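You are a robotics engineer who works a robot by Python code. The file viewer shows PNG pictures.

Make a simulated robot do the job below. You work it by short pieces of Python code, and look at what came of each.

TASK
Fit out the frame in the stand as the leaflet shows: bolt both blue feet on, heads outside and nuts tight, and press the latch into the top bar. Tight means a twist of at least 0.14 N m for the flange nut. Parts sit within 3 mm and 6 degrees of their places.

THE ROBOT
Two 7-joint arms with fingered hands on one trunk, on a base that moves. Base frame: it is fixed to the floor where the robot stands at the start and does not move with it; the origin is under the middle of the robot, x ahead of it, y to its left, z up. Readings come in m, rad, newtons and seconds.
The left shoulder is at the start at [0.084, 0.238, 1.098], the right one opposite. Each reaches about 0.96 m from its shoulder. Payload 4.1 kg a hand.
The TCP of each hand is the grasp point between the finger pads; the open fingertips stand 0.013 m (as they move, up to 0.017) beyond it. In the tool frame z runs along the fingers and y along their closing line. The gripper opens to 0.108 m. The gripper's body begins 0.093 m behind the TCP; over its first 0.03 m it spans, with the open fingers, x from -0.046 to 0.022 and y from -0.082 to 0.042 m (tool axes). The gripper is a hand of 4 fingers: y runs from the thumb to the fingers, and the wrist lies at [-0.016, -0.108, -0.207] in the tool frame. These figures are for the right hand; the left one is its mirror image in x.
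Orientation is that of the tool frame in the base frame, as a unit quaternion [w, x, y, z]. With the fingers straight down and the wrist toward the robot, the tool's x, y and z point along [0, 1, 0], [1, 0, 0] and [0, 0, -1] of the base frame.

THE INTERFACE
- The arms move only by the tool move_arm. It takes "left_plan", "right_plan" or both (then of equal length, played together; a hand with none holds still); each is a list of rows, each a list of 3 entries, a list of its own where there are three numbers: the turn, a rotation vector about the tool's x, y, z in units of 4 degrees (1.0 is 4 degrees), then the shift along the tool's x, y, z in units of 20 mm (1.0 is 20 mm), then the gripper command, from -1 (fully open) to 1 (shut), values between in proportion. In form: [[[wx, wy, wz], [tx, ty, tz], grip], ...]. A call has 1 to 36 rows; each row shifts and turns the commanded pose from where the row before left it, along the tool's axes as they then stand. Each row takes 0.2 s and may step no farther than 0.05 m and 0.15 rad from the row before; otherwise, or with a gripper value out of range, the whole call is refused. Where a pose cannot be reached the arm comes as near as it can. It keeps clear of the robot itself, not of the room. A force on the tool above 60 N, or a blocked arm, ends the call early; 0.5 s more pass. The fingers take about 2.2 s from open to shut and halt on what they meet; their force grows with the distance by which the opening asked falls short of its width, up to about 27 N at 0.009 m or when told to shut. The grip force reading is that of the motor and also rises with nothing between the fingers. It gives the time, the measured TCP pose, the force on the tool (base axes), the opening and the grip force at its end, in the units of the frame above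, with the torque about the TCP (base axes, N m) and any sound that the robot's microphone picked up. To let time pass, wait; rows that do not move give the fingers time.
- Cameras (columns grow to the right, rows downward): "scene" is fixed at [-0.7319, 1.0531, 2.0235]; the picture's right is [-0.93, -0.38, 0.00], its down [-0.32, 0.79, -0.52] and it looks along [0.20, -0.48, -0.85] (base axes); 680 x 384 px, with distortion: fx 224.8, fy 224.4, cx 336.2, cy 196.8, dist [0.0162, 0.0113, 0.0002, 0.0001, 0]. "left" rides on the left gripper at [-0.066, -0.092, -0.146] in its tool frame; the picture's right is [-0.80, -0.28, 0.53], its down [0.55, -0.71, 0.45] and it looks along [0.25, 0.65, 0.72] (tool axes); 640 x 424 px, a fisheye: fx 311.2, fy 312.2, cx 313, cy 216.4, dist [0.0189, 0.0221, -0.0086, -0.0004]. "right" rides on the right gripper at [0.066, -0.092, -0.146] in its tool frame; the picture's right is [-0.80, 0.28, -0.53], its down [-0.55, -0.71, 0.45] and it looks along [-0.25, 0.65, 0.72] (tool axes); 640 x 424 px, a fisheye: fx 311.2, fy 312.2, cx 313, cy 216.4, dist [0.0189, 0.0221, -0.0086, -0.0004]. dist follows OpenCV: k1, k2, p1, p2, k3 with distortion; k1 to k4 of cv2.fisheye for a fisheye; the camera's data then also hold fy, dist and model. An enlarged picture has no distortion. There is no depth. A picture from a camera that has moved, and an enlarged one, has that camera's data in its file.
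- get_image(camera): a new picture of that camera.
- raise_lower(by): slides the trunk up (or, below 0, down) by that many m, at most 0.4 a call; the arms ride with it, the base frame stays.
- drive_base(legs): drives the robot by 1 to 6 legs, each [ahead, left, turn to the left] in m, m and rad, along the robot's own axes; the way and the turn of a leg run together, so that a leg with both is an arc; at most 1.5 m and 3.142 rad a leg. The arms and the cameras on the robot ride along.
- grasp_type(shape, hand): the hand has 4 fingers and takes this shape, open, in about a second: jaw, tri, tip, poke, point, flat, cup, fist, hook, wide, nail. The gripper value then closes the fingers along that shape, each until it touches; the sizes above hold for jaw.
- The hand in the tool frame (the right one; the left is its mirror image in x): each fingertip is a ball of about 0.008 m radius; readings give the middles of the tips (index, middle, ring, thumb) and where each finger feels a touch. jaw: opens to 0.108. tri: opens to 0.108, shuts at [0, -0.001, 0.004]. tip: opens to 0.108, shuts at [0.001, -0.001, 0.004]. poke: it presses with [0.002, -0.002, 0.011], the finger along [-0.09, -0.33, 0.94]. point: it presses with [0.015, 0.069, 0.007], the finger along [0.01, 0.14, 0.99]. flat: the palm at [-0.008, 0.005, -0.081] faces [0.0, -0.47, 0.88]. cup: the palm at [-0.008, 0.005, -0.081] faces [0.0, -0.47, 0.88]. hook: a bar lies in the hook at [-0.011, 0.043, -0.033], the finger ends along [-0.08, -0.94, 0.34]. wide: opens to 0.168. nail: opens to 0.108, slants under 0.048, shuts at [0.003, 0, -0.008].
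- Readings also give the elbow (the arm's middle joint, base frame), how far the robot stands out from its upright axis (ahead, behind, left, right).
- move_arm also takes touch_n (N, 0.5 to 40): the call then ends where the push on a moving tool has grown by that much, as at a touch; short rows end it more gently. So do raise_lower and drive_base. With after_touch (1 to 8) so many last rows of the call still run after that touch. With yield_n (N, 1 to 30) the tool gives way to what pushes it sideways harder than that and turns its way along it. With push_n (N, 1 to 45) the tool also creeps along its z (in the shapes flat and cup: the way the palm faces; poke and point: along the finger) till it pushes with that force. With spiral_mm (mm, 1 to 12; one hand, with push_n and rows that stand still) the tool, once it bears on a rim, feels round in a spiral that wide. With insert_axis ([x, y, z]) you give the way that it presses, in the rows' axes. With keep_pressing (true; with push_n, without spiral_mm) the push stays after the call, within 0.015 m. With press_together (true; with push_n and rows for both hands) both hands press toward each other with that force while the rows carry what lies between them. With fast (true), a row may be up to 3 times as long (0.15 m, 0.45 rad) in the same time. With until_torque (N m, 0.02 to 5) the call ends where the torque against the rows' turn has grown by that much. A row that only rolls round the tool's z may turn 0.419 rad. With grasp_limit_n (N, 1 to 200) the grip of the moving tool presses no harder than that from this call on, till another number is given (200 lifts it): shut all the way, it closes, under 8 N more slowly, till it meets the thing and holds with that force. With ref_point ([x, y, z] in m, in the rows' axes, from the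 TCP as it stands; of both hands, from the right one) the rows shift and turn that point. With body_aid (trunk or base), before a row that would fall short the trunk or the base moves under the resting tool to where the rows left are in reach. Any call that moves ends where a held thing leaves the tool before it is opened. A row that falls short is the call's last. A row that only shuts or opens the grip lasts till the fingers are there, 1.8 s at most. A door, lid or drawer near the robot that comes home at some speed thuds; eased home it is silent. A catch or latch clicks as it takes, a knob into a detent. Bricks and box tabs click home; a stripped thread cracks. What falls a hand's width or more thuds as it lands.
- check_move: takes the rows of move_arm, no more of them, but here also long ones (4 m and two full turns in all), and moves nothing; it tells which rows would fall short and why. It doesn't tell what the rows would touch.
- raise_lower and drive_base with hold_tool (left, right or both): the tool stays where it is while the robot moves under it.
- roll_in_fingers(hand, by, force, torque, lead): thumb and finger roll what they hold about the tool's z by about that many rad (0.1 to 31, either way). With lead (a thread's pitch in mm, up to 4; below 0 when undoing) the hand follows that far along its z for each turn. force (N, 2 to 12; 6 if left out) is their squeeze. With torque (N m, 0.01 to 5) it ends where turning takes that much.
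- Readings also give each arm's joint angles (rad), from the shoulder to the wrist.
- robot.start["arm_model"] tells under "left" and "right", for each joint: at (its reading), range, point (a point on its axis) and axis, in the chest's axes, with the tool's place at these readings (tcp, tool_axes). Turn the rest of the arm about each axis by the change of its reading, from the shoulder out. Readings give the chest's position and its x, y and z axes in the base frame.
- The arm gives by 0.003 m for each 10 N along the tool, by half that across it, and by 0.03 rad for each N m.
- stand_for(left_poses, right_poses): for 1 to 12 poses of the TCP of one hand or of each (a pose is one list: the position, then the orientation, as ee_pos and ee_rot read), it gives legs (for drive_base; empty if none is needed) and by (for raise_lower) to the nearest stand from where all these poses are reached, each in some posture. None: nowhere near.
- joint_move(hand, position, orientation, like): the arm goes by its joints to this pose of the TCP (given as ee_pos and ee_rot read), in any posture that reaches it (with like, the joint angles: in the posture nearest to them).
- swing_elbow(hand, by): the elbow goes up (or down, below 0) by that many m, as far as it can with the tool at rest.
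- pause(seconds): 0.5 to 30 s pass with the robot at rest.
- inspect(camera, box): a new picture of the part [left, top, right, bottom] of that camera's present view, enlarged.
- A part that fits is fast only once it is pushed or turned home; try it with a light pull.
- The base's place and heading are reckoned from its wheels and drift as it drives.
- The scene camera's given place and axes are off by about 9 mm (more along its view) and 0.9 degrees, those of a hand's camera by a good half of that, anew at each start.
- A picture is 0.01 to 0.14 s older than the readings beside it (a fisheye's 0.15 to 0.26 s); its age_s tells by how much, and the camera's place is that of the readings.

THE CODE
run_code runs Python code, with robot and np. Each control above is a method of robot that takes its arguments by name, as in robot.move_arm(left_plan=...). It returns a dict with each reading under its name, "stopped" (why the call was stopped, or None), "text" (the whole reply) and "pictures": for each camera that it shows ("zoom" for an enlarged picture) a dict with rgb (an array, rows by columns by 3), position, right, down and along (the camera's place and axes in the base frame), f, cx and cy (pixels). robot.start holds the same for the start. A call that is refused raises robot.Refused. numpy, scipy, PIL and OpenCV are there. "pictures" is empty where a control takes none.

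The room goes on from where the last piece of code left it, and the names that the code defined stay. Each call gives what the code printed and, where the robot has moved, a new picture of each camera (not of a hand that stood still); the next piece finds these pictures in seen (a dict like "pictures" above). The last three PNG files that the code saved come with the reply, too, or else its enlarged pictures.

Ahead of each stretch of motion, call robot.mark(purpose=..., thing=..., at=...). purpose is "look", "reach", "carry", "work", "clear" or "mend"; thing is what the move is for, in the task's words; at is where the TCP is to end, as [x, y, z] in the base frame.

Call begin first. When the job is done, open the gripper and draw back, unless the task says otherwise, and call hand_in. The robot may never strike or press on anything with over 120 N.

Request:
begin()

```text
The code runs in /workdir/runs/start0.
t: 0.0
left_ee_pos: [0.5949, 0.3179, 0.9749]
left_ee_rot: [-0.001, 0.707, 0.707, -0.001]
left_force: [0.2, 0.3, -0.4]
left_torque: [0.02, -0.01, 0.03]
left_finger_gap: 0.1076
left_grip_force: 0.1
left_shape: jaw
left_fingertips: [[-0.009, 0.0609, 0.0036], [0.0103, 0.0616, 0.0038], [0.0281, 0.062, -0.0004], [0.0074, -0.0608, 0.0021]]
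left_joint angles: [0.695, 0.941, -0.213, 2.25, 0.913, -1.866, 0.852]
left_elbow: [0.306, 0.5148, 0.9525]
right_ee_pos: [0.5274, -0.1932, 0.9985]
right_ee_rot: [-0.001, 0.707, 0.707, 0.0]
right_force: [-0.2, -0.3, -1.1]
right_torque: [-0.02, -0.01, 0.01]
right_finger_gap: 0.1075
right_grip_force: 0.1
right_shape: jaw
right_fingertips: [[0.0096, 0.0609, 0.0035], [-0.0101, 0.0616, 0.0032], [-0.0275, 0.0622, 0.0008], [-0.0068, -0.0611, 0.0019]]
right_joint angles: [1.208, 1.166, -0.674, 2.154, -1.941, 1.684, -2.011]
right_elbow: [0.3479, -0.5214, 1.1207]
trunk travel left (down, up): [-0.6, 0.34]
robot x, y, heading: [0.0006, 0.0022, -0.001]
stands out: [0.677, 0.289, 0.599, 0.599]
chest position: [0.0048, 0.0001, 1.0933]
chest axes: [[1.0, 0.0, -0.0038], [0.0, 1.0, -0.0002], [0.0038, 0.0002, 1.0]]
at 0 s; pictures: scene, right, left
```

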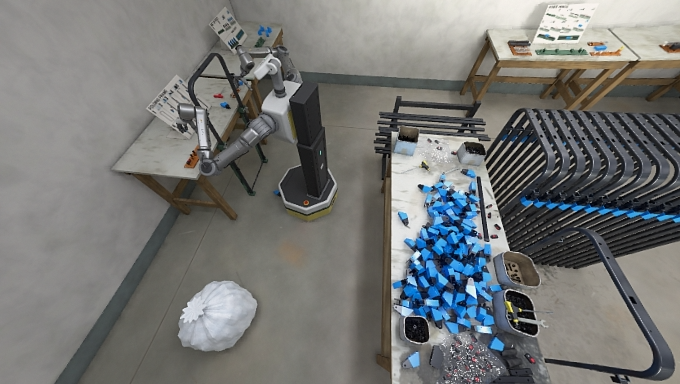

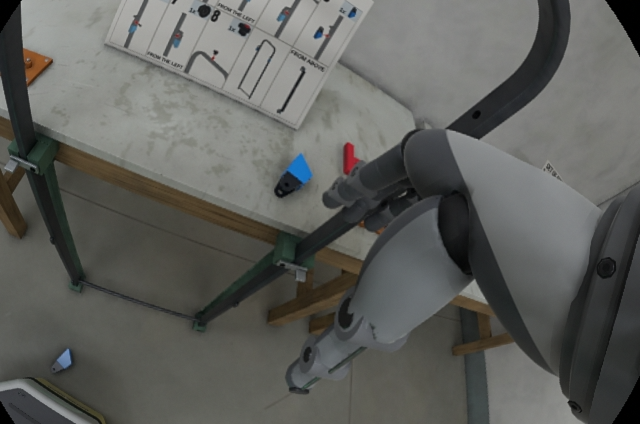

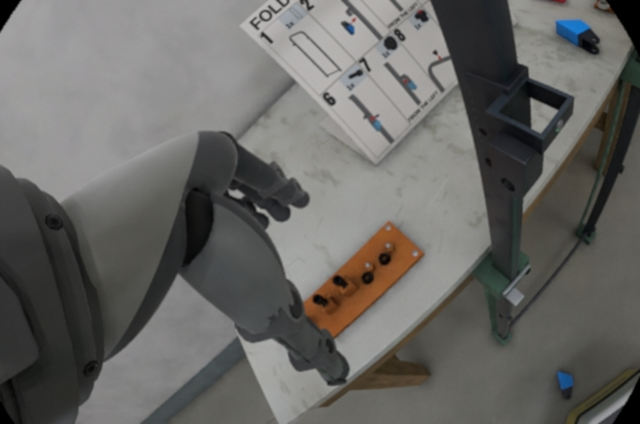

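```python
import json
print(robot.start.keys())
for k,v in robot.start['pictures'].items():
    print(k,{a:(b if a!='rgb' else b.shape) for a,b in v.items()})
print(robot.start['arm_model'])
r=robot.inspect(camera='scene',box=[100,0,340,240])
print(r['text'])
r=robot.inspect(camera='right',box=[90,0,390,140])
r=robot.inspect(camera='left',box=[230,0,480,180])
```

```text
dict_keys(['stopped', 'text', 't', 'left_ee_pos', 'left_ee_rot', 'left_force', 'left_torque', 'left_finger_gap', 'left_grip_force', 'left_shape', 'left_fingertips', 'left_joint angles', 'left_elbow', 'right_ee_pos', 'right_ee_rot', 'right_force', 'right_torque', 'right_finger_gap', 'right_grip_force', 'right_shape', 'right_fingertips', 'right_joint angles', 'right_elbow', 'trunk travel left (down, up)', 'robot x, y, heading', 'stands out', 'chest position', 'chest axes', 'pictures', 'arm_model'])
scene {'position': array([-0.7319,  1.0531,  2.0235]), 'right': array([-0.9255, -0.3787,  0.    ]), 'down': array([-0.3238,  0.7914, -0.5186]), 'along': array([ 0.1964, -0.48  , -0.855 ]), 'f': 224.8, 'cx': 336.2, 'cy': 196.8, 'fy': 224.4, 'dist': array([0.0162, 0.0113, 0.0002, 0.0001, 0.    ]), 'model': 'radial', 'age_s': 0.06, 'rgb': (384, 680, 3)}
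right {'position': array([ 0.4356, -0.1281,  1.1449]), 'right': array([ 0.2845, -0.7972,  0.5326]), 'down': array([-0.7055, -0.5502, -0.4467]), 'along': array([ 0.6491, -0.2486, -0.719 ]), 'f': 311.2, 'cx': 313.0, 'cy': 216.4, 'fy': 312.2, 'dist': array([ 0.0189,  0.0221, -0.0086, -0.0004]), 'model': 'fisheye', 'age_s': 0.17, 'rgb': (424, 640, 3)}
left {'position': array([0.5043, 0.2516, 1.1224]), 'right': array([-0.2847, -0.7974, -0.5319]), 'down': array([-0.7049,  0.5502, -0.4475]), 'along': array([ 0.6496,  0.2475, -0.7188]), 'f': 311.2, 'cx': 313.0, 'cy': 216.4, 'fy': 312.2, 'dist': array([ 0.0189,  0.0221, -0.0086, -0.0004]), 'model': 'fisheye', 'age_s': 0.179, 'rgb': (424, 640, 3)}
{'left': {'at': [0.69377, 0.94073, -0.21223, 2.24938, 0.91298, -1.86646, 0.8519], 'range': [[-1.15192, 2.96706], [-0.40143, 2.56563], [-2.56563, 2.56563], [0.03491, 2.51327], [-2.86234, 2.86234], [-2.00713, 2.00713], [-3.00197, 3.00197]], 'point': [[0.0658, 0.1654, 0.0006], [0.0797, 0.2375, 0.0055], [0.1388, 0.3241, -0.0416], [0.3028, 0.516, -0.1371], [0.366, 0.4521, -0.0732], [0.4776, 0.3334, 0.0944], [0.511, 0.3334, 0.0507]], 'axis': [[0.0011, -0.9553, -0.2957], [0.7664, -0.1891, 0.6138], [-0.5142, -0.7533, 0.41], [0.2148, -0.5759, -0.7888], [-0.3236, 0.72, -0.6139], [-0.5979, -0.6585, -0.4571], [-0.6072, -0.0003, 0.7945]], 'slides': [False, False, False, False, False, False, False], 'tcp': [0.5873, 0.3173, -0.1118], 'tool_axes': [[0.0, 1.0, 0.0003], [1.0, 0.0, 0.0068], [0.0068, 0.0003, -1.0]]}, 'right': {'at': [1.20759, 1.16553, -0.6737, 2.15426, -1.94046, 1.68389, -2.01027], 'range': [[-1.15192, 2.96706], [-0.40143, 2.56563], [-2.56563, 2.56563], [0.03491, 2.51327], [-2.86234, 2.86234], [-2.00713, 2.00713], [-3.00197, 3.00197]], 'point': [[0.0658, -0.1659, 0.0005], [0.0861, -0.2353,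 0.014], [0.1557, -0.3267, 0.0148], [0.3408, -0.5225, 0.03], [0.3975, -0.4389, 0.0741], [0.4106, -0.2093, 0.1161], [0.444, -0.2093, 0.0724]], 'axis': [[-0.0011, -0.9554, 0.2953], [-0.3518, -0.2761, -0.8944], [0.6059, -0.7955, 0.0072], [-0.3381, -0.2493, 0.9075], [0.2672, 0.8992, 0.3466], [-0.7192, 0.4255, -0.5493], [0.6071, 0.0003, -0.7946]], 'slides': [False, False, False, False, False, False, False], 'tcp': [0.5202, -0.193, -0.0901], 'tool_axes': [[-0.0002, 1.0, 0.0002], [1.0, 0.0002, 0.0067], [0.0067, 0.0002, -1.0]]}}
1.62 times; it has an f, cx and cy of its own
at 0 s; pictures: 002_zoom.png, 003_zoom.png, 004_zoom.png
```

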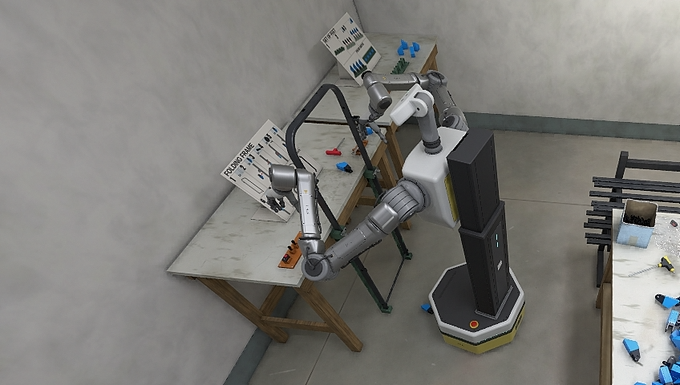

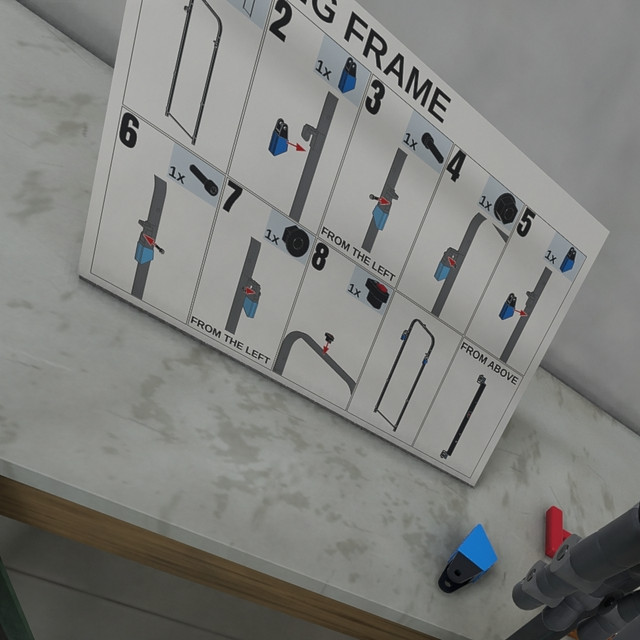

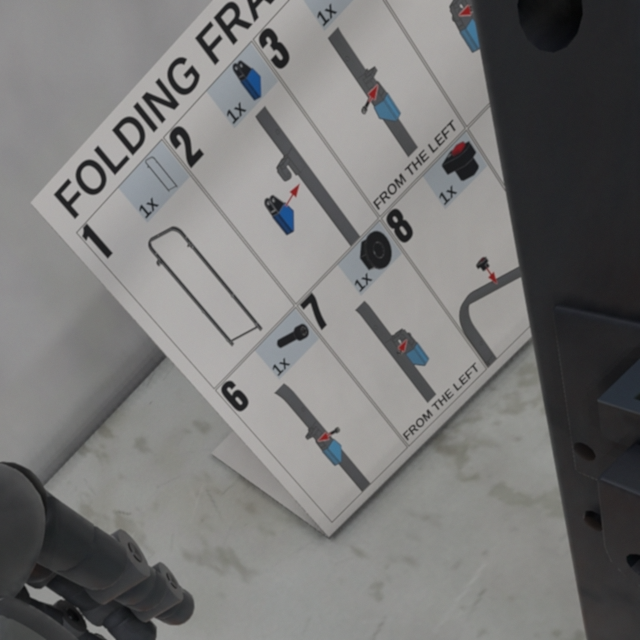

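```python
from PIL import Image
def zoom(cam,box,name=None):
    r=robot.inspect(camera=cam,box=[int(b) for b in box])
    p=r['pictures']['zoom']
    if name: Image.fromarray(p['rgb']).save(name)
    return p
z=zoom('right',[170,-10+10,250,80],'a.png')
print({a:(b if a!='rgb' else b.shape) for a,b in z.items()})
z=zoom('right',[230,0,320,90],'b.png')
z=zoom('right',[100,0,180,80],'c.png')
```

```text
{'position': array([ 0.4356, -0.1281,  1.1449]), 'right': array([ 0.2845, -0.7972,  0.5326]), 'down': array([-0.7055, -0.5502, -0.4467]), 'along': array([ 0.6491, -0.2486, -0.719 ]), 'f': 1545.3, 'cx': 941.9, 'cy': 1367.5, 'age_s': 0.17, 'rgb': (640, 640, 3)}
at 0 s; pictures: a.png, b.png, c.png
```

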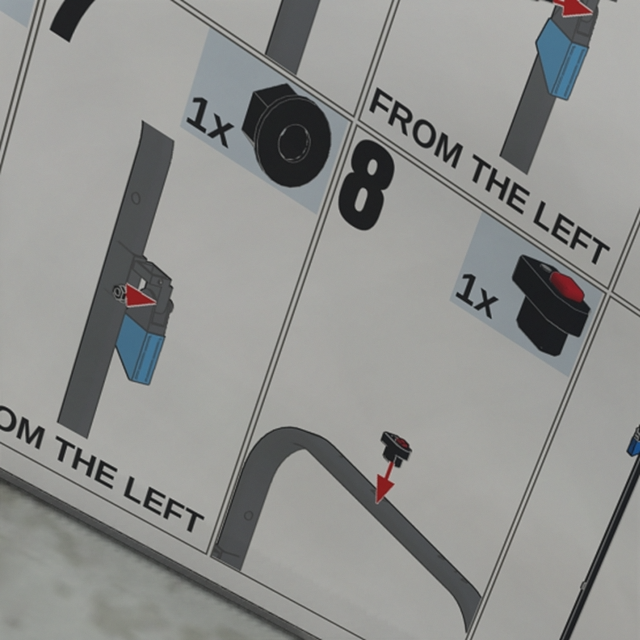

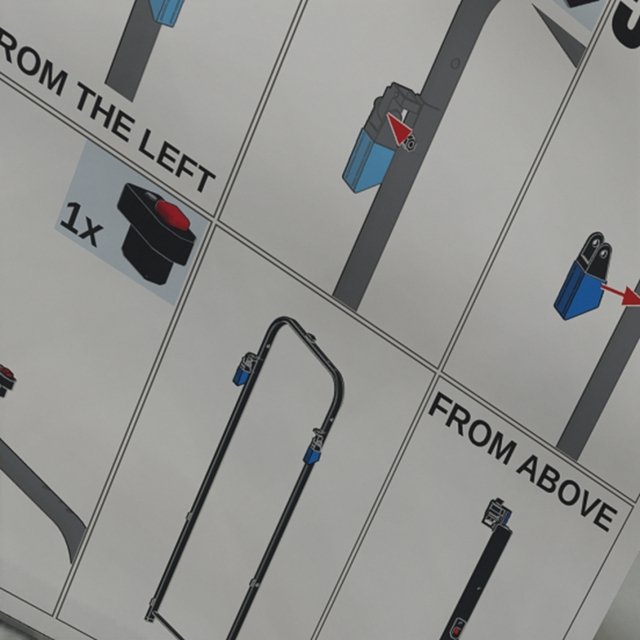

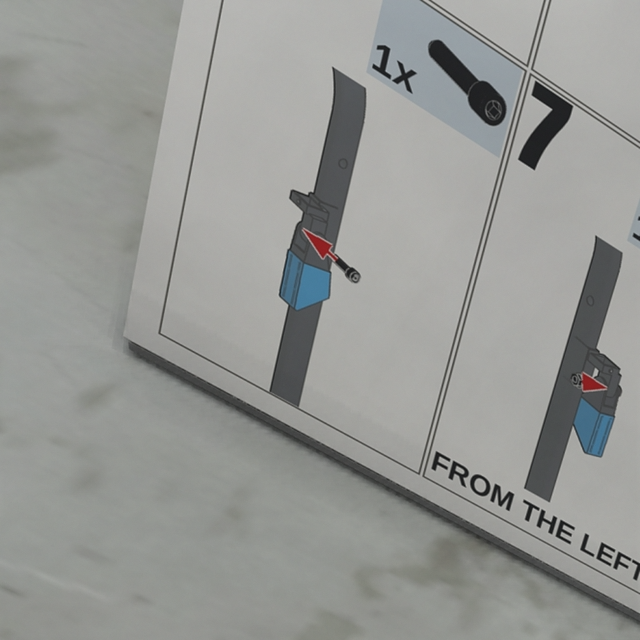

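```python
for b,n in (([150,0,250,4],'a.png'),([220,0,320,4],'b.png'),([290,0,380,30],'c.png')):
    try:
        z=zoom('right',b,n)
    except Exception as e: print(e)
```

```text
at 0 s; pictures: a.png, b.png, c.png
```

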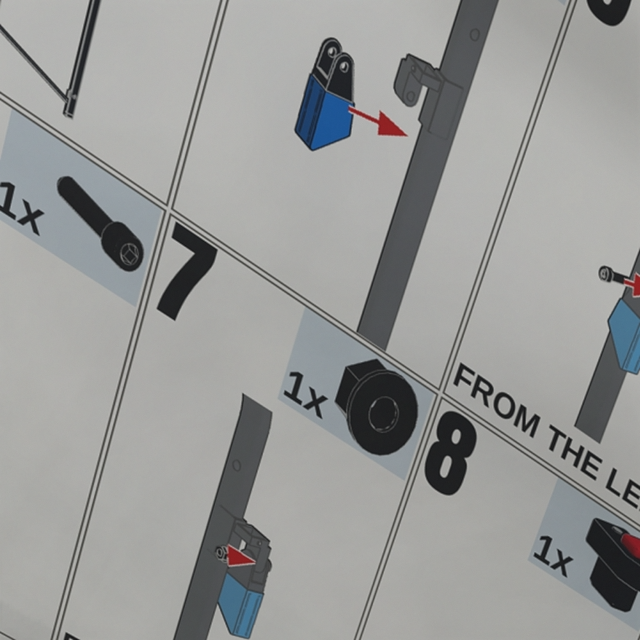

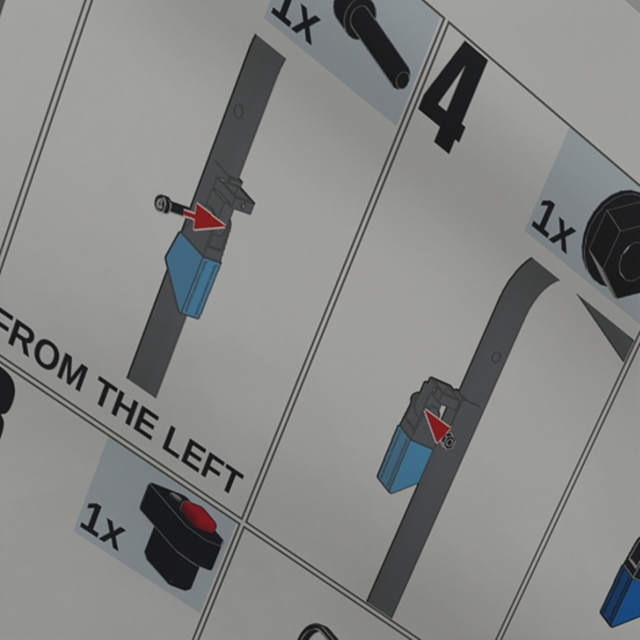

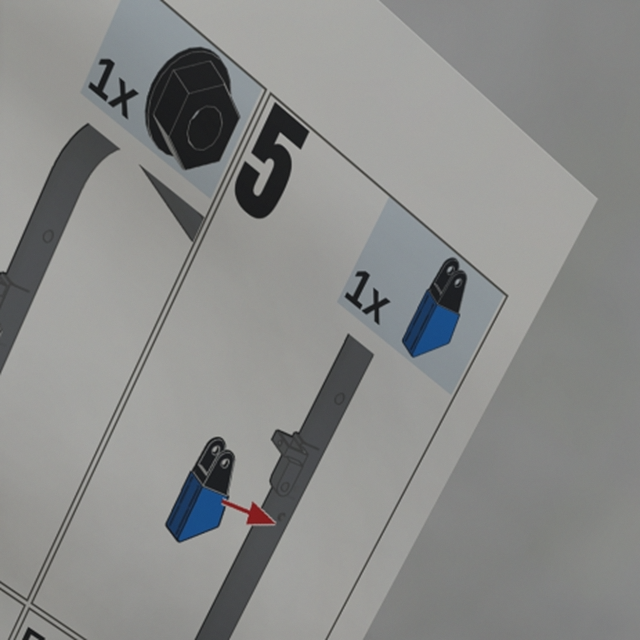

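```python
z=zoom('scene',[200,70,260,130],'a.png')
z=zoom('scene',[170,130,230,190],'b.png')
z=zoom('scene',[235,155,305,225],'c.png')
```

```text
at 0 s; pictures: a.png, b.png, c.png
```

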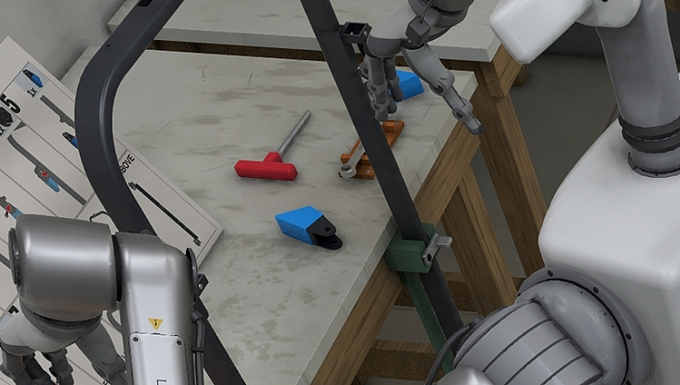

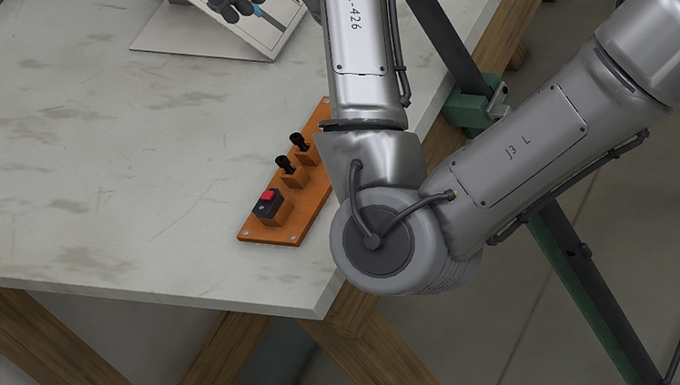

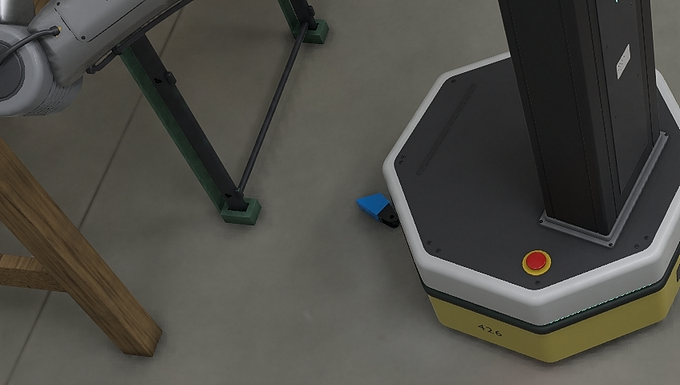

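```python
z=zoom('left',[295,210,435,350],'a.png')
z=zoom('left',[460,50,600,200],'b.png')
z=zoom('right',[260,120,400,260],'c.png')
```

```text
at 0 s; pictures: a.png, b.png, c.png
```

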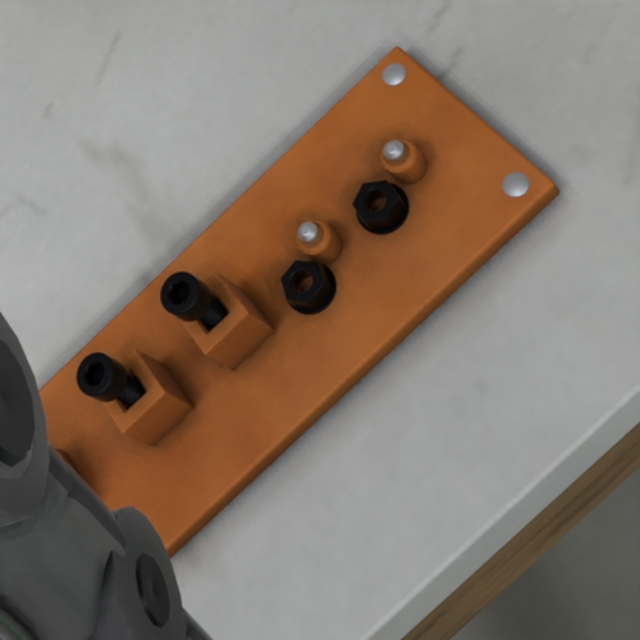

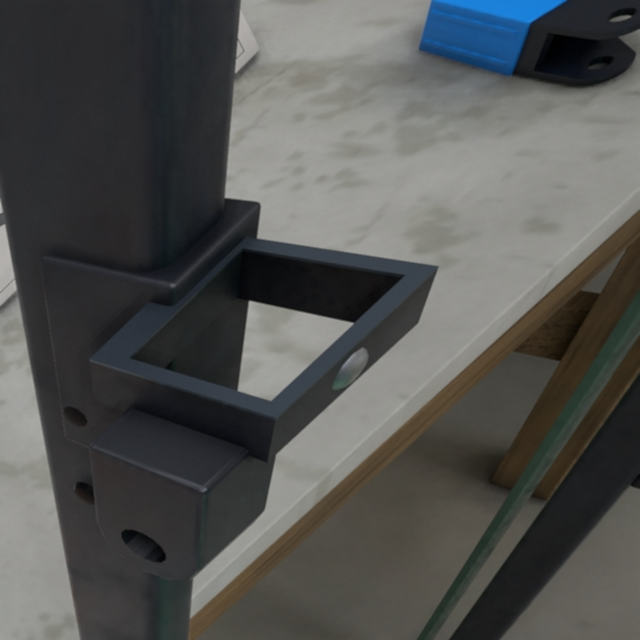

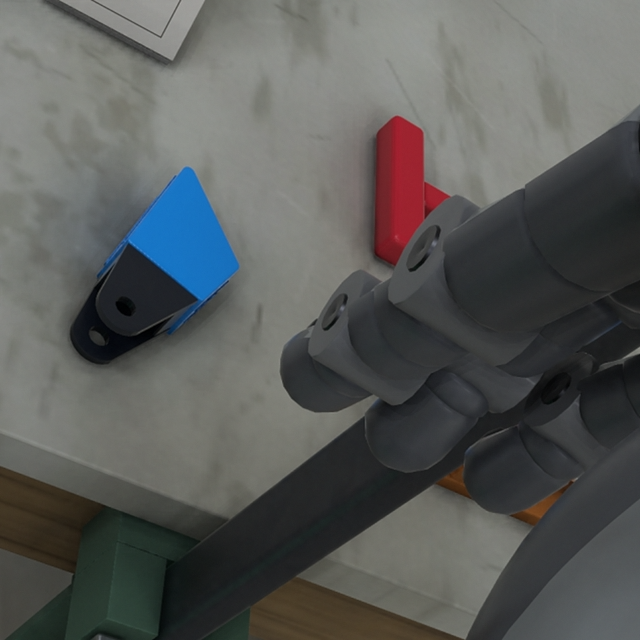

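```python
import cv2
from scipy.spatial.transform import Rotation as Rot
np.set_printoptions(precision=4,suppress=True,linewidth=160)
def camR(p): return np.stack([p['right'],p['down'],p['along']],1)
def ray(p,u,v):
    fx=p['f']; fy=p.get('fy',fx)
    m=p.get('model',None)
    K=np.array([[fx,0,p['cx']],[0,fy,p['cy']],[0,0,1.]])
    pt=np.array([[[u,v]]],float)
    if m=='fisheye':
        x,y=cv2.fisheye.undistortPoints(pt,K,np.array(p['dist'],float))[0,0]
    elif m=='radial':
        x,y=cv2.undistortPoints(pt,K,np.array(p['dist'],float))[0,0]
    else:
        x,y=(u-p['cx'])/fx,(v-p['cy'])/fy
    d=camR(p)@np.array([x,y,1.]); return np.array(p['position'],float),d/np.linalg.norm(d)
def proj(p,P):
    P=np.atleast_2d(np.array(P,float))
    q=(P-p['position'])@camR(p)
    fx=p['f']; fy=p.get('fy',fx); m=p.get('model',None)
    K=np.array([[fx,0,p['cx']],[0,fy,p['cy']],[0,0,1.]])
    if m=='fisheye':
        r=np.hypot(q[:,0],q[:,1]); th=np.arctan2(r,q[:,2]); k=p['dist']
        td=th*(1+k[0]*th**2+k[1]*th**4+k[2]*th**6+k[3]*th**8)
        s=td/np.maximum(r,1e-12)
        return np.stack([fx*q[:,0]*s+p['cx'],fy*q[:,1]*s+p['cy']],1)
    if m=='radial':
        return cv2.projectPoints(q,np.zeros(3),np.zeros(3),K,np.array(p['dist'],float))[0][:,0]
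    return np.stack([fx*q[:,0]/q[:,2]+p['cx'],fy*q[:,1]/q[:,2]+p['cy']],1)
def onplane(p,u,v,val,ax=2):
    o,d=ray(p,u,v); return o+d*(val-o[ax])/d[ax]
def tri(*obs):
    A=np.zeros((3,3));b=np.zeros(3);rs=[]
    for p,u,v in obs:
        o,d=ray(p,u,v); M=np.eye(3)-np.outer(d,d); A+=M;b+=M@o; rs.append((o,M))
    X=np.linalg.solve(A,b)
    return X,[float(np.linalg.norm(M@(X-o))) for o,M in rs]
def zat(cam,P,half,name=None,pic=None):
    if pic is None: pic=robot.get_image(camera=cam)['pictures'][cam]
    u,v=proj(pic,P)[0]
    H,W=pic['rgb'].shape[:2]
    box=[max(0,u-half),max(0,v-half),min(W,u+half),min(H,v+half)]
    return zoom(cam,[round(b) for b in box],name)
S0=robot.start['pictures']
ZS1=zoom('scene',[222,72,258,96],'a.png')
ZL1=zoom('left',[540,0,620,70],'b.png')
ZR1=zoom('right',[262,142,326,206],'c.png')
```

```text
at 0 s; pictures: a.png, b.png, c.png
```

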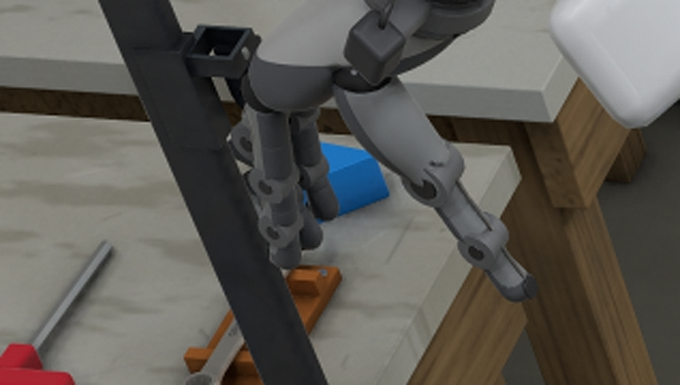

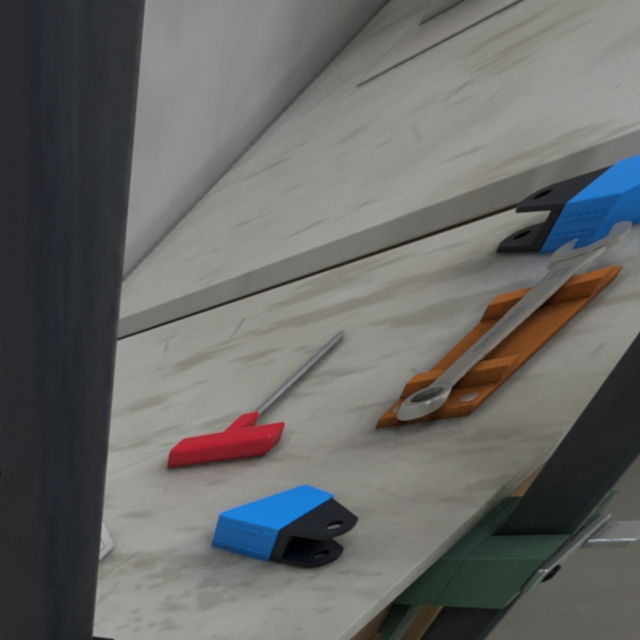

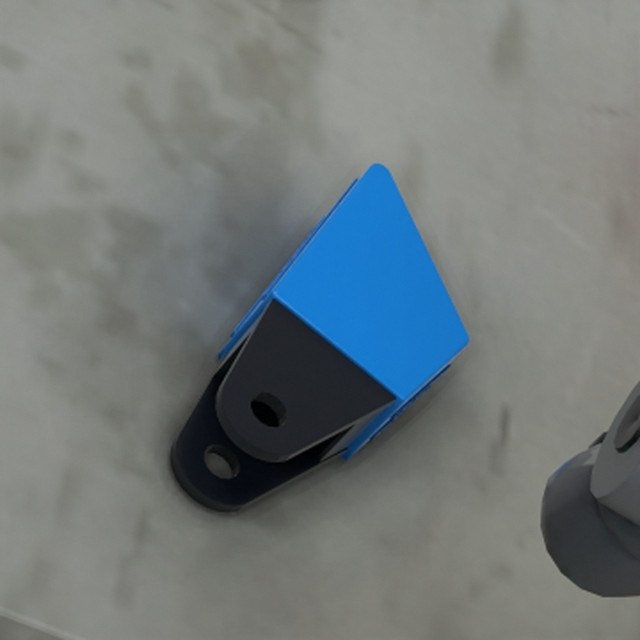

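```python
print('top ear hole',tri((ZL1,334,526),(ZR1,268,409)))
print('low ear hole',tri((ZL1,320,556),(ZR1,221,462)))
print('tip',tri((ZL1,218,516),(ZR1,377,164)))
print('c2',tri((ZL1,305,486),(ZR1,468,340)))
print('c3',tri((ZL1,333,496),(ZR1,398,400)))
print('c4',tri((ZL1,279,531),(ZR1,273,294)))
ZL2=zoom('left',[470,60,590,200],'a.png')
ZS2=zoom('scene',[170,40,260,130],'b.png')
ZR2=zoom('right',[440,60,540,160],'c.png')
```

```text
top ear hole (array([ 0.7889, -0.1916,  0.7765]), [0.002883794673784918, 0.002883794673785045])
low ear hole (array([ 0.7895, -0.1919,  0.7536]), [0.0028534308896303543, 0.0028534308896305044])
tip (array([ 0.8722, -0.1867,  0.7788]), [0.0032315827887016237, 0.0032315827887015353])
c2 (array([ 0.8412, -0.2246,  0.7783]), [0.003572390910194972, 0.0035723909101949176])
c3 (array([ 0.8134, -0.2162,  0.7779]), [0.0025575538721314146, 0.0025575538721313556])
c4 (array([ 0.8163, -0.1803,  0.778 ]), [0.003400854924920597, 0.0034008549249204692])
at 0 s; pictures: a.png, b.png, c.png
```

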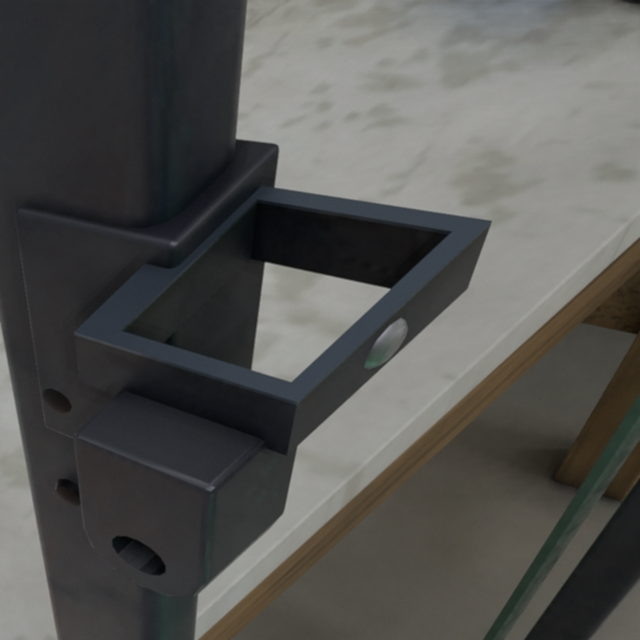

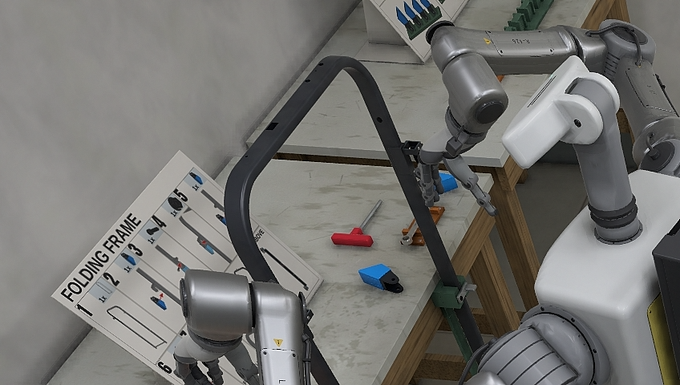

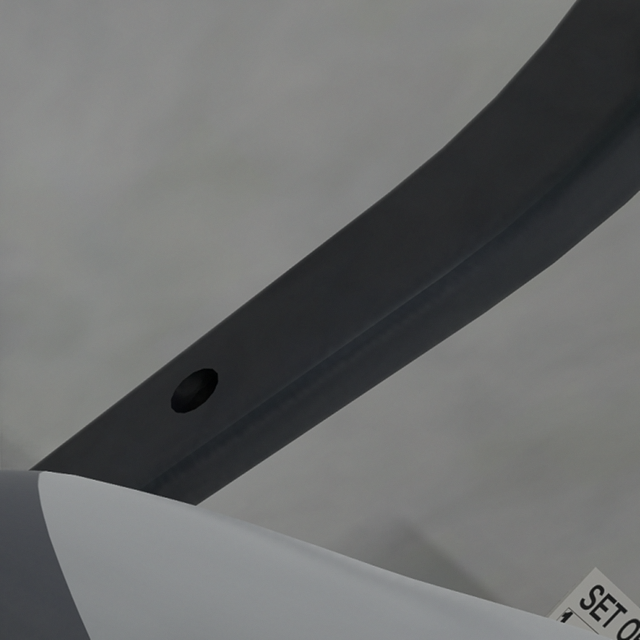

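```python
ZS3=zoom('scene',[186,48,234,80],'a.png')
ZR3=zoom('right',[250,215,340,305],'b.png')
ZR4=zoom('right',[0,110,80,200],'c.png')
```

```text
at 0 s; pictures: a.png, b.png, c.png
```

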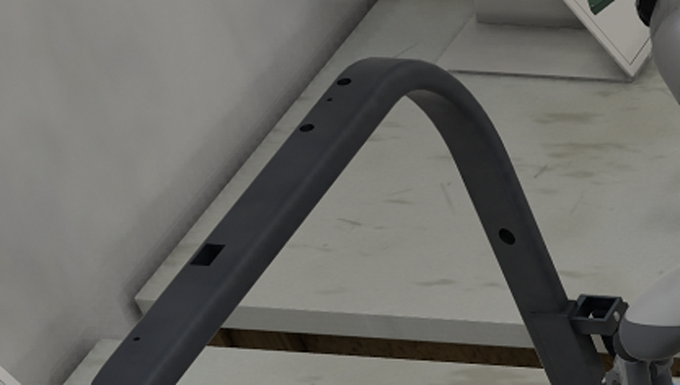

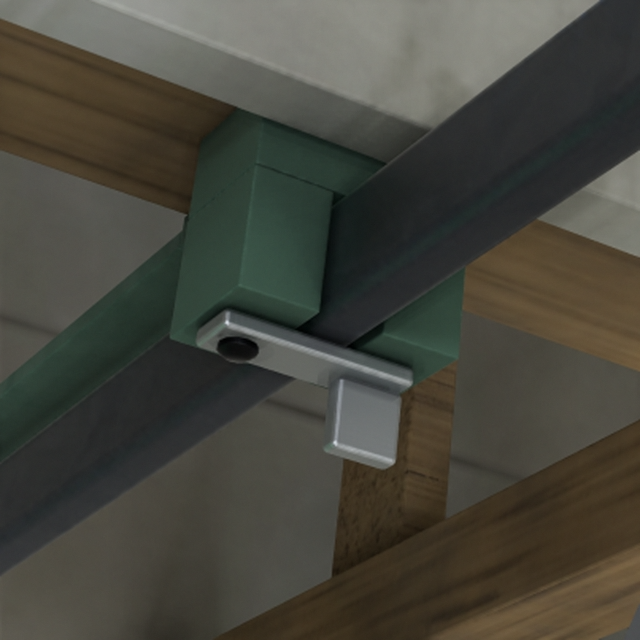

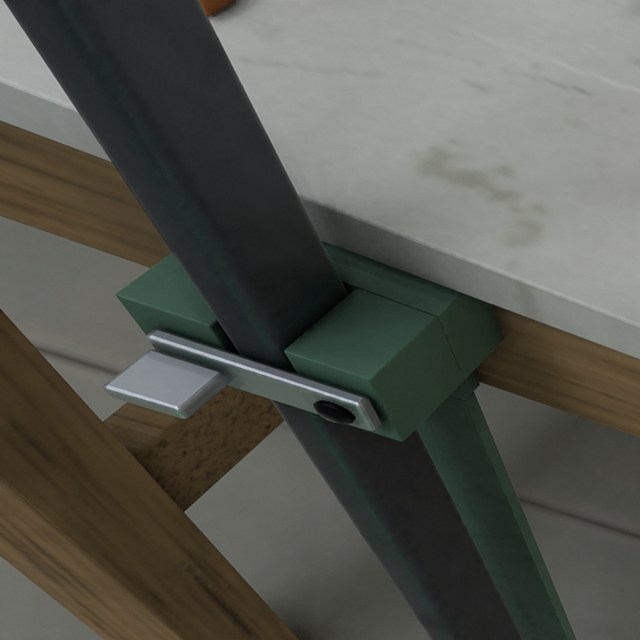

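```python
ZL3=zoom('left',[465,235,545,315],'a.png')
ZS4=zoom('scene',[228,100,258,120],'b.png')
ZS5=zoom('scene',[210,135,240,155],'c.png')
```

```text
at 0 s; pictures: a.png, b.png, c.png
```

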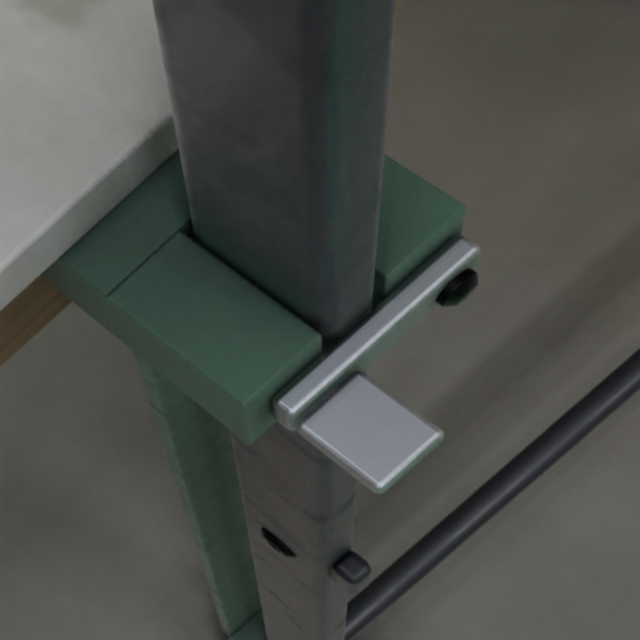

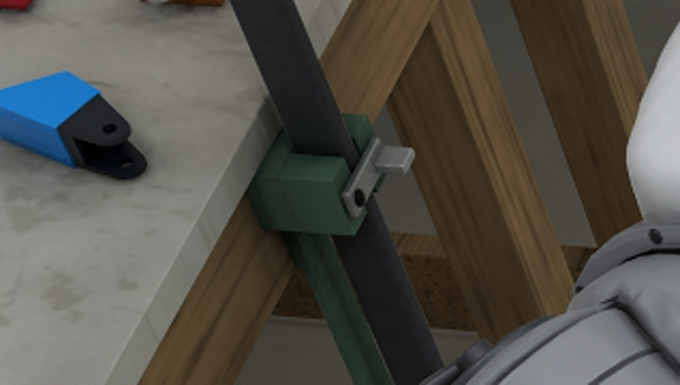

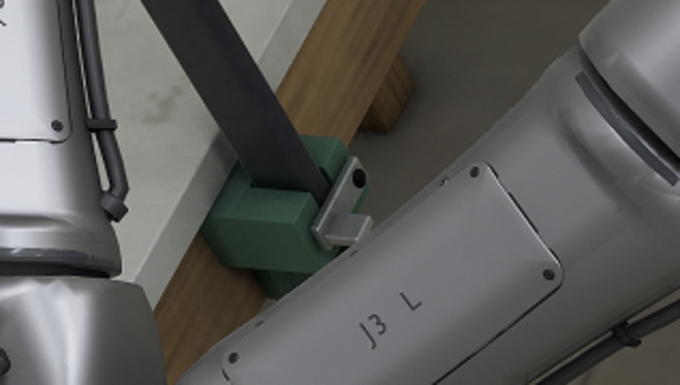

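```python
print('L pivot',tri((ZL3,458,289),(ZR4,333,409)),tri((ZL3,458,289),(ZR4,333,409),(ZS5,359,179)))
print('L outer front',tri((ZL3,244,404),(ZR4,118,294)))
print('L inner front',tri((ZL3,464,207),(ZR4,372,380)))
print('L tab o',tri((ZL3,380,486),(ZR4,106,387)))
print('L tab i',tri((ZL3,442,433),(ZR4,183,408)))
print('R pivot',tri((ZR3,237,347),(ZL1,549,573)),tri((ZR3,237,347),(ZS4,359,198)))
print('R leg hole',tri((ZR2,195,390),(ZS3,507,236)))
for n,(u,v) in dict(a=(294,402),b=(489,221),c=(75,333),d=(264,186)).items():
    print(n,[onplane(ZL2,u,v,z) for z in (1.0,1.02,1.04)])
```

```text
L pivot (array([0.5892, 0.1564, 0.712 ]), [0.0026091892941841784, 0.002609189294184086]) (array([0.5939, 0.1646, 0.6864]), [0.014561178297341307, 0.007177557567265048, 0.011326671110324076])
L outer front (array([0.5832, 0.2062, 0.7298]), [0.003404572671592178, 0.0034045726715919997])
L inner front (array([0.5986, 0.1484, 0.7281]), [0.0027059997385998425, 0.00270599973859986])
L tab o (array([0.562 , 0.1939, 0.713 ]), [0.003724991372169945, 0.0037249913721701354])
L tab i (array([0.5665, 0.178 , 0.7128]), [0.002956064281330165, 0.0029560642813302807])
R pivot (array([ 0.699 , -0.2612,  0.7057]), [0.0018633782372438124, 0.0018633782372437535]) (array([ 0.7495, -0.2852,  0.6272]), [0.0009019141314204732, 0.0009019141314204665])
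R leg hole (array([ 0.6948, -0.2356,  1.0755]), [0.021186598819972334, 0.021186598819972056])
a [array([0.5737, 0.1779, 1.    ]), array([0.5624, 0.1899, 1.02  ]), array([0.551, 0.202, 1.04 ])]
b [array([0.5818, 0.1449, 1.    ]), array([0.5691, 0.1624, 1.02  ]), array([0.5565, 0.1798, 1.04  ])]
c [array([0.6065, 0.1859, 1.    ]), array([0.5898, 0.1967, 1.02  ]), array([0.5731, 0.2074, 1.04  ])]
d [array([0.6098, 0.1517, 1.    ]), array([0.5926, 0.168 , 1.02  ]), array([0.5753, 0.1844, 1.04  ])]
at 0 s; pictures: none, as the robot has not moved
```

```python
z=zoom('right',[275,55,325,115],'a.png')
z=zoom('right',[245,35,285,75],'b.png')
z=zoom('right',[200,42,230,72],'c.png')
```

```text
at 0 s; pictures: a.png, b.png, c.png
```

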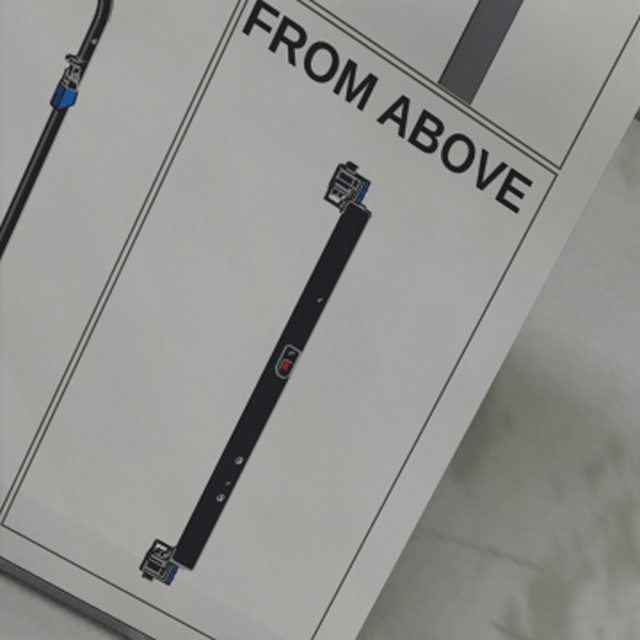

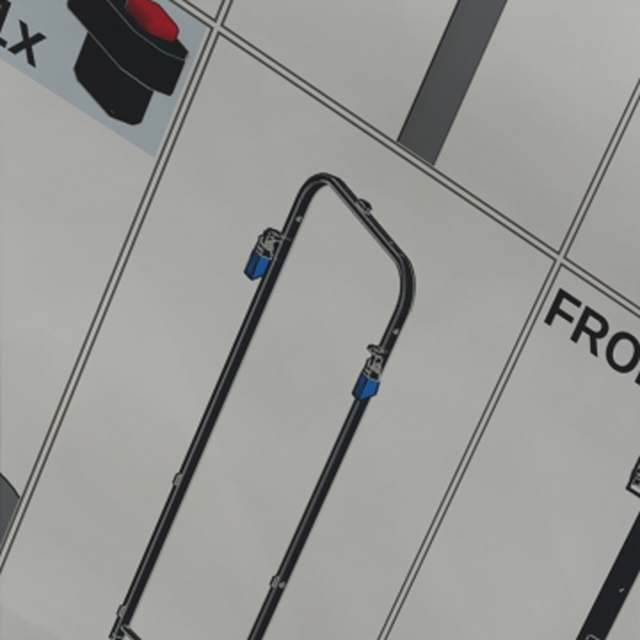

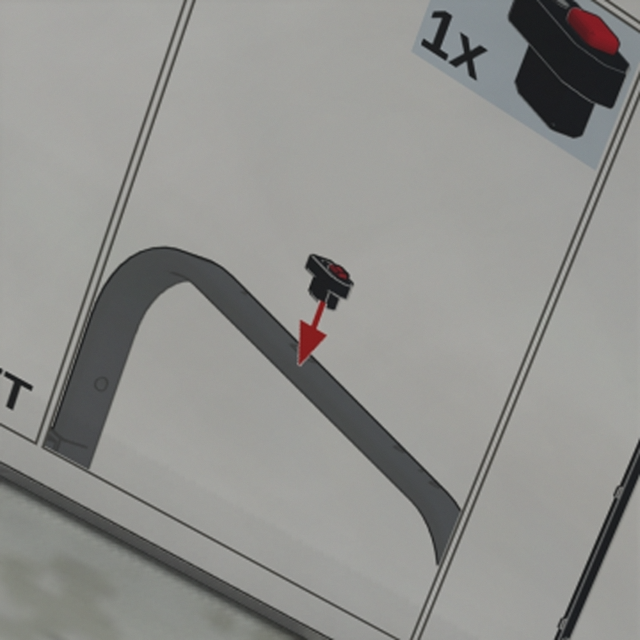

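```python
yaw=np.radians(14.3)
n=np.array([np.cos(yaw),np.sin(yaw),0]); l=np.array([-np.sin(yaw),np.cos(yaw),0]); up=np.array([0,0,1.])
def W(P): P=np.array(P); return np.array([P@n,P@l,P[2]])
def B(w): return w[0]*n+w[1]*l+w[2]*up
def onW(p,u,v,ax,val):
    o,d=ray(p,u,v); o=W(o); d=W(d); return o+d*(val-o[ax])/d[ax]
print('clamps',W([0.5832,0.2062,0.73]),W([0.5986,0.1484,0.728]),W([0.5892,0.1564,0.712]),W([0.699,-0.2612,0.7057]))
z0=1.025
a=onW(ZL2,294,402,2,z0);print('a',a,'b',onW(ZL2,489,221,2,z0),'c',onW(ZL2,75,333,2,z0),'d',onW(ZL2,264,186,2,z0))
print('inner',[onW(ZL2,*q,2,z0) for q in ((293,382),(449,231),(259,201),(124,329))])
print('a bottom',onW(ZL2,288,455,1,a[1]))
e=onW(ZL2,262,441,1,a[1]);print('blk top at loop front',e,'back',onW(ZL2,125,391,1,a[1]))
f=onW(ZL2,211,491,2,e[2]);print('blk top outer front',f,'back',onW(ZL2,80,437,2,e[2]))
print('hole',onW(ZL2,138,556,1,f[1]),onW(ZL2,113,541,1,f[1]),onW(ZL2,165,570,1,f[1]))
print('blk front face inner',onW(ZL2,284,515,0,f[0]),onW(ZL2,295,455,0,f[0]),onW(ZL2,205,585,0,f[0]))
s=onW(ZL2,173,266,2,z0);print('sleeve front outer at loop',s, 'top',onW(ZL2,174,244,0,s[0]))
st=onW(ZL2,174,244,0,s[0]);print('sleeve',onW(ZL2,20,209,2,st[2]),onW(ZL2,277,147,2,st[2]))
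print('leg', onW(ZL2,140,224,2,st[2]),onW(ZL2,236,150,2,st[2]))
print('holder', [W(onplane(S0['left'],u,v,0.758)) for u,v in ((389,222),(424,254),(385,259),(368,277))])
print('floor foot',onplane(S0['left'],565,381,0.02),onplane(S0['right'],63,361,0.02))
print('foot1',W([0.7889,-0.1916,0.7765]))
for q in ((540,196),(519,234),(611,166),(563,205)): print('foot2',onplane(ZL1,*q,0.778),W(onplane(ZL1,*q,0.778)))
print('leaflet',[W(onplane(S0['right'],u,v,0.755)) for u,v in ((105,44),(298,128))])
print('hexkey',[W(onplane(ZL1,u,v,0.76)) for u,v in ((172,457),(282,428),(341,335))],'spanner',[W(onplane(ZL1,u,v,0.765)) for u,v in ((425,402),(600,240))])
```

```text
clamps [0.6161 0.0558 0.73  ] [ 0.6167 -0.0041  0.728 ] [0.6096 0.006  0.712 ] [ 0.6128 -0.4258  0.7057]
a [0.5898 0.0487 1.025 ] b [0.5896 0.0218 1.025 ] c [0.6167 0.0485 1.025 ] d [0.6125 0.0215 1.025 ]
inner [array([0.5916, 0.0465, 1.025 ]), array([0.5918, 0.0238, 1.025 ]), array([0.6115, 0.0238, 1.025 ]), array([0.6118, 0.046 , 1.025 ])]
a bottom [0.5895 0.0487 1.0157]
blk top at loop front [0.5924 0.0487 1.0166] back [0.6097 0.0487 1.0171]
blk top outer front [0.5923 0.057  1.0166] back [0.6098 0.0568 1.0166]
hole [0.6018 0.057  0.9932] [0.6058 0.057  0.9941] [0.5978 0.057  0.993 ]
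blk front face inner [0.5923 0.0421 0.9924] [0.5923 0.0422 1.0063] [0.5923 0.0567 0.9935]
sleeve front outer at loop [0.6135 0.0355 1.025 ] top [0.6135 0.0354 1.0285]
sleeve [0.6364 0.0349 1.0285] [0.6131 0.0191 1.0285]
leg [0.6194 0.0335 1.0285] [0.6171 0.0202 1.0285]
holder [array([0.7895, 0.0843, 0.758 ]), array([0.7174, 0.0842, 0.758 ]), array([0.7526, 0.124 , 0.758 ]), array([0.7511, 0.1567, 0.758 ])]
floor foot [0.3691 0.0816 0.02  ] [0.3561 0.0702 0.02  ]
foot1 [ 0.7171 -0.3805  0.7765]
foot2 [ 0.9557 -0.5173  0.778 ] [ 0.7983 -0.7373  0.778 ]
foot2 [ 0.9322 -0.4754  0.778 ] [ 0.7859 -0.6909  0.778 ]
foot2 [ 0.9312 -0.5322  0.778 ] [ 0.7709 -0.7457  0.778 ]
foot2 [ 0.9281 -0.4988  0.778 ] [ 0.7762 -0.7126  0.778 ]
leaflet [array([0.8839, 0.0377, 0.755 ]), array([ 0.8984, -0.3934,  0.755 ])]
hexkey [array([ 0.9073, -0.5127,  0.76  ]), array([ 0.8296, -0.5304,  0.76  ]), array([ 0.86  , -0.6543,  0.76  ])] spanner [array([ 0.7425, -0.5241,  0.765 ]), array([ 0.7385, -0.679 ,  0.765 ])]
at 0 s; pictures: none, as the robot has not moved
```

```python
print(proj(S0['left'],[0.92,-0.54,0.77]),proj(S0['scene'],[0.92,-0.54,0.77]),proj(S0['right'],[0.92,-0.54,0.77]))
for b in ([600,0,630,4],[612,0,640,28]):
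    try:
        z=zoom('left',b,'a%d.png'%b[0])
    except Exception as e: print(e)
ZS6=zoom('scene',[232,76,250,88],'c.png')
```

```text
[[621.8818 -36.1966]] [[238.995   76.7034]] [[428.417  239.1447]]
at 0 s; pictures: a600.png, a612.png, c.png
```

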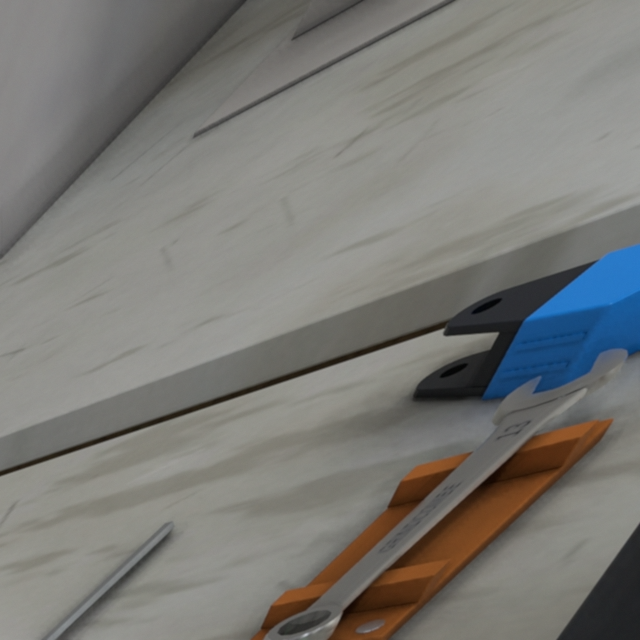

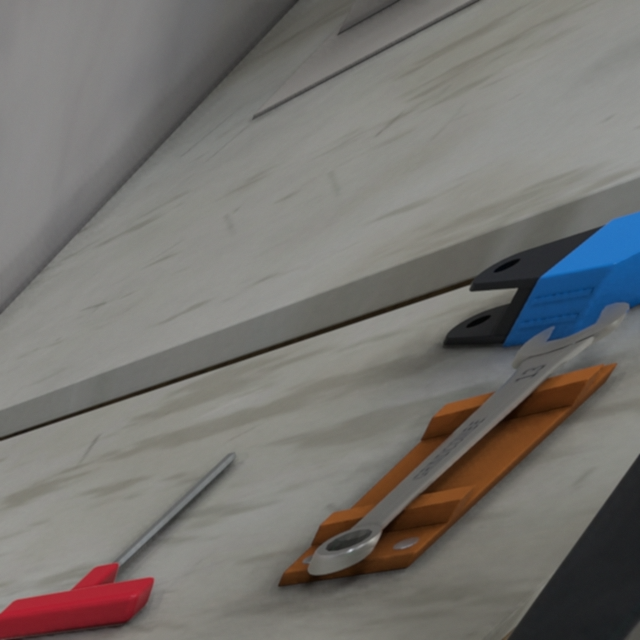

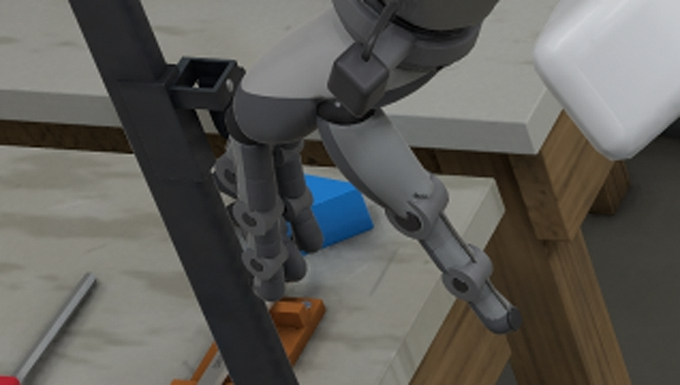

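```python
import time, pickle, os
print(os.cpu_count())
ST=robot.start
def q2R(q): return Rot.from_quat([q[1],q[2],q[3],q[0]]).as_matrix()
def R2q(R):
    q=Rot.from_matrix(R).as_quat(); return [float(q[3]),float(q[0]),float(q[1]),float(q[2])]
def pose(h,st=None):
    st=st or ST
    return np.array(st[h+'_ee_pos'],float),q2R(st[h+'_ee_rot'])
for h in ('left','right'):
    p,R=pose(h); c=S0[h]
    print(h,ST[h+'_ee_pos'],ST[h+'_ee_rot'],repr(c['position']),c['position'].tolist(),R.T@(c['position']-p)); print(R.T@camR(c))
VIEWS=[]
def capture(cam,tag,boxes=None):
    full=robot.get_image(camera=cam)['pictures'][cam]
    if boxes is None:
        boxes=[[x,y,x+170,y+170] for y in (0,127,254) for x in (0,157,313,470)]
    tiles=[zoom(cam,b) for b in boxes]
    v=dict(cam=cam,tag=tag,full=full,tiles=tiles,st={k:ST[k] for k in ST if k not in('pictures','arm_model')})
    VIEWS.append(v); return v
t0=time.time()
vl=capture('left','start'); vr=capture('right','start')
print(time.time()-t0,[t['f'] for t in vl['tiles']])
ZL4=zoom('left',[303,265,363,325],'a.png')
ZL5=zoom('left',[352,235,402,290],'b.png')
ZS7=zoom('scene',[178,144,208,166],'c.png')
```

```text
2
left [0.5949, 0.3179, 0.9749] [-0.001, 0.707, 0.707, -0.001] array([0.5043, 0.2516, 1.1224]) [0.5043, 0.2516, 1.1224] [-0.0663 -0.091  -0.1472]
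[[-0.7974  0.5502  0.2475]
 [-0.2832 -0.7036  0.6516]
 [ 0.5327  0.4495  0.717 ]]
right [0.5274, -0.1932, 0.9985] [-0.001, 0.707, 0.707, 0.0] array([ 0.4356, -0.1281,  1.1449]) [0.4356, -0.1281, 1.1449] [ 0.0653 -0.092  -0.1462]
[[-0.7964 -0.5508 -0.2496]
 [ 0.2837 -0.7049  0.6501]
 [-0.5341  0.4469  0.7177]]
20.448686838150024 [322.5, 853.2, 833.3, 322.9, 610.9, 1054.9, 1032.1, 561.5, 317.6, 878.3, 858.8, 317.9]
at 0 s; pictures: a.png, b.png, c.png
```

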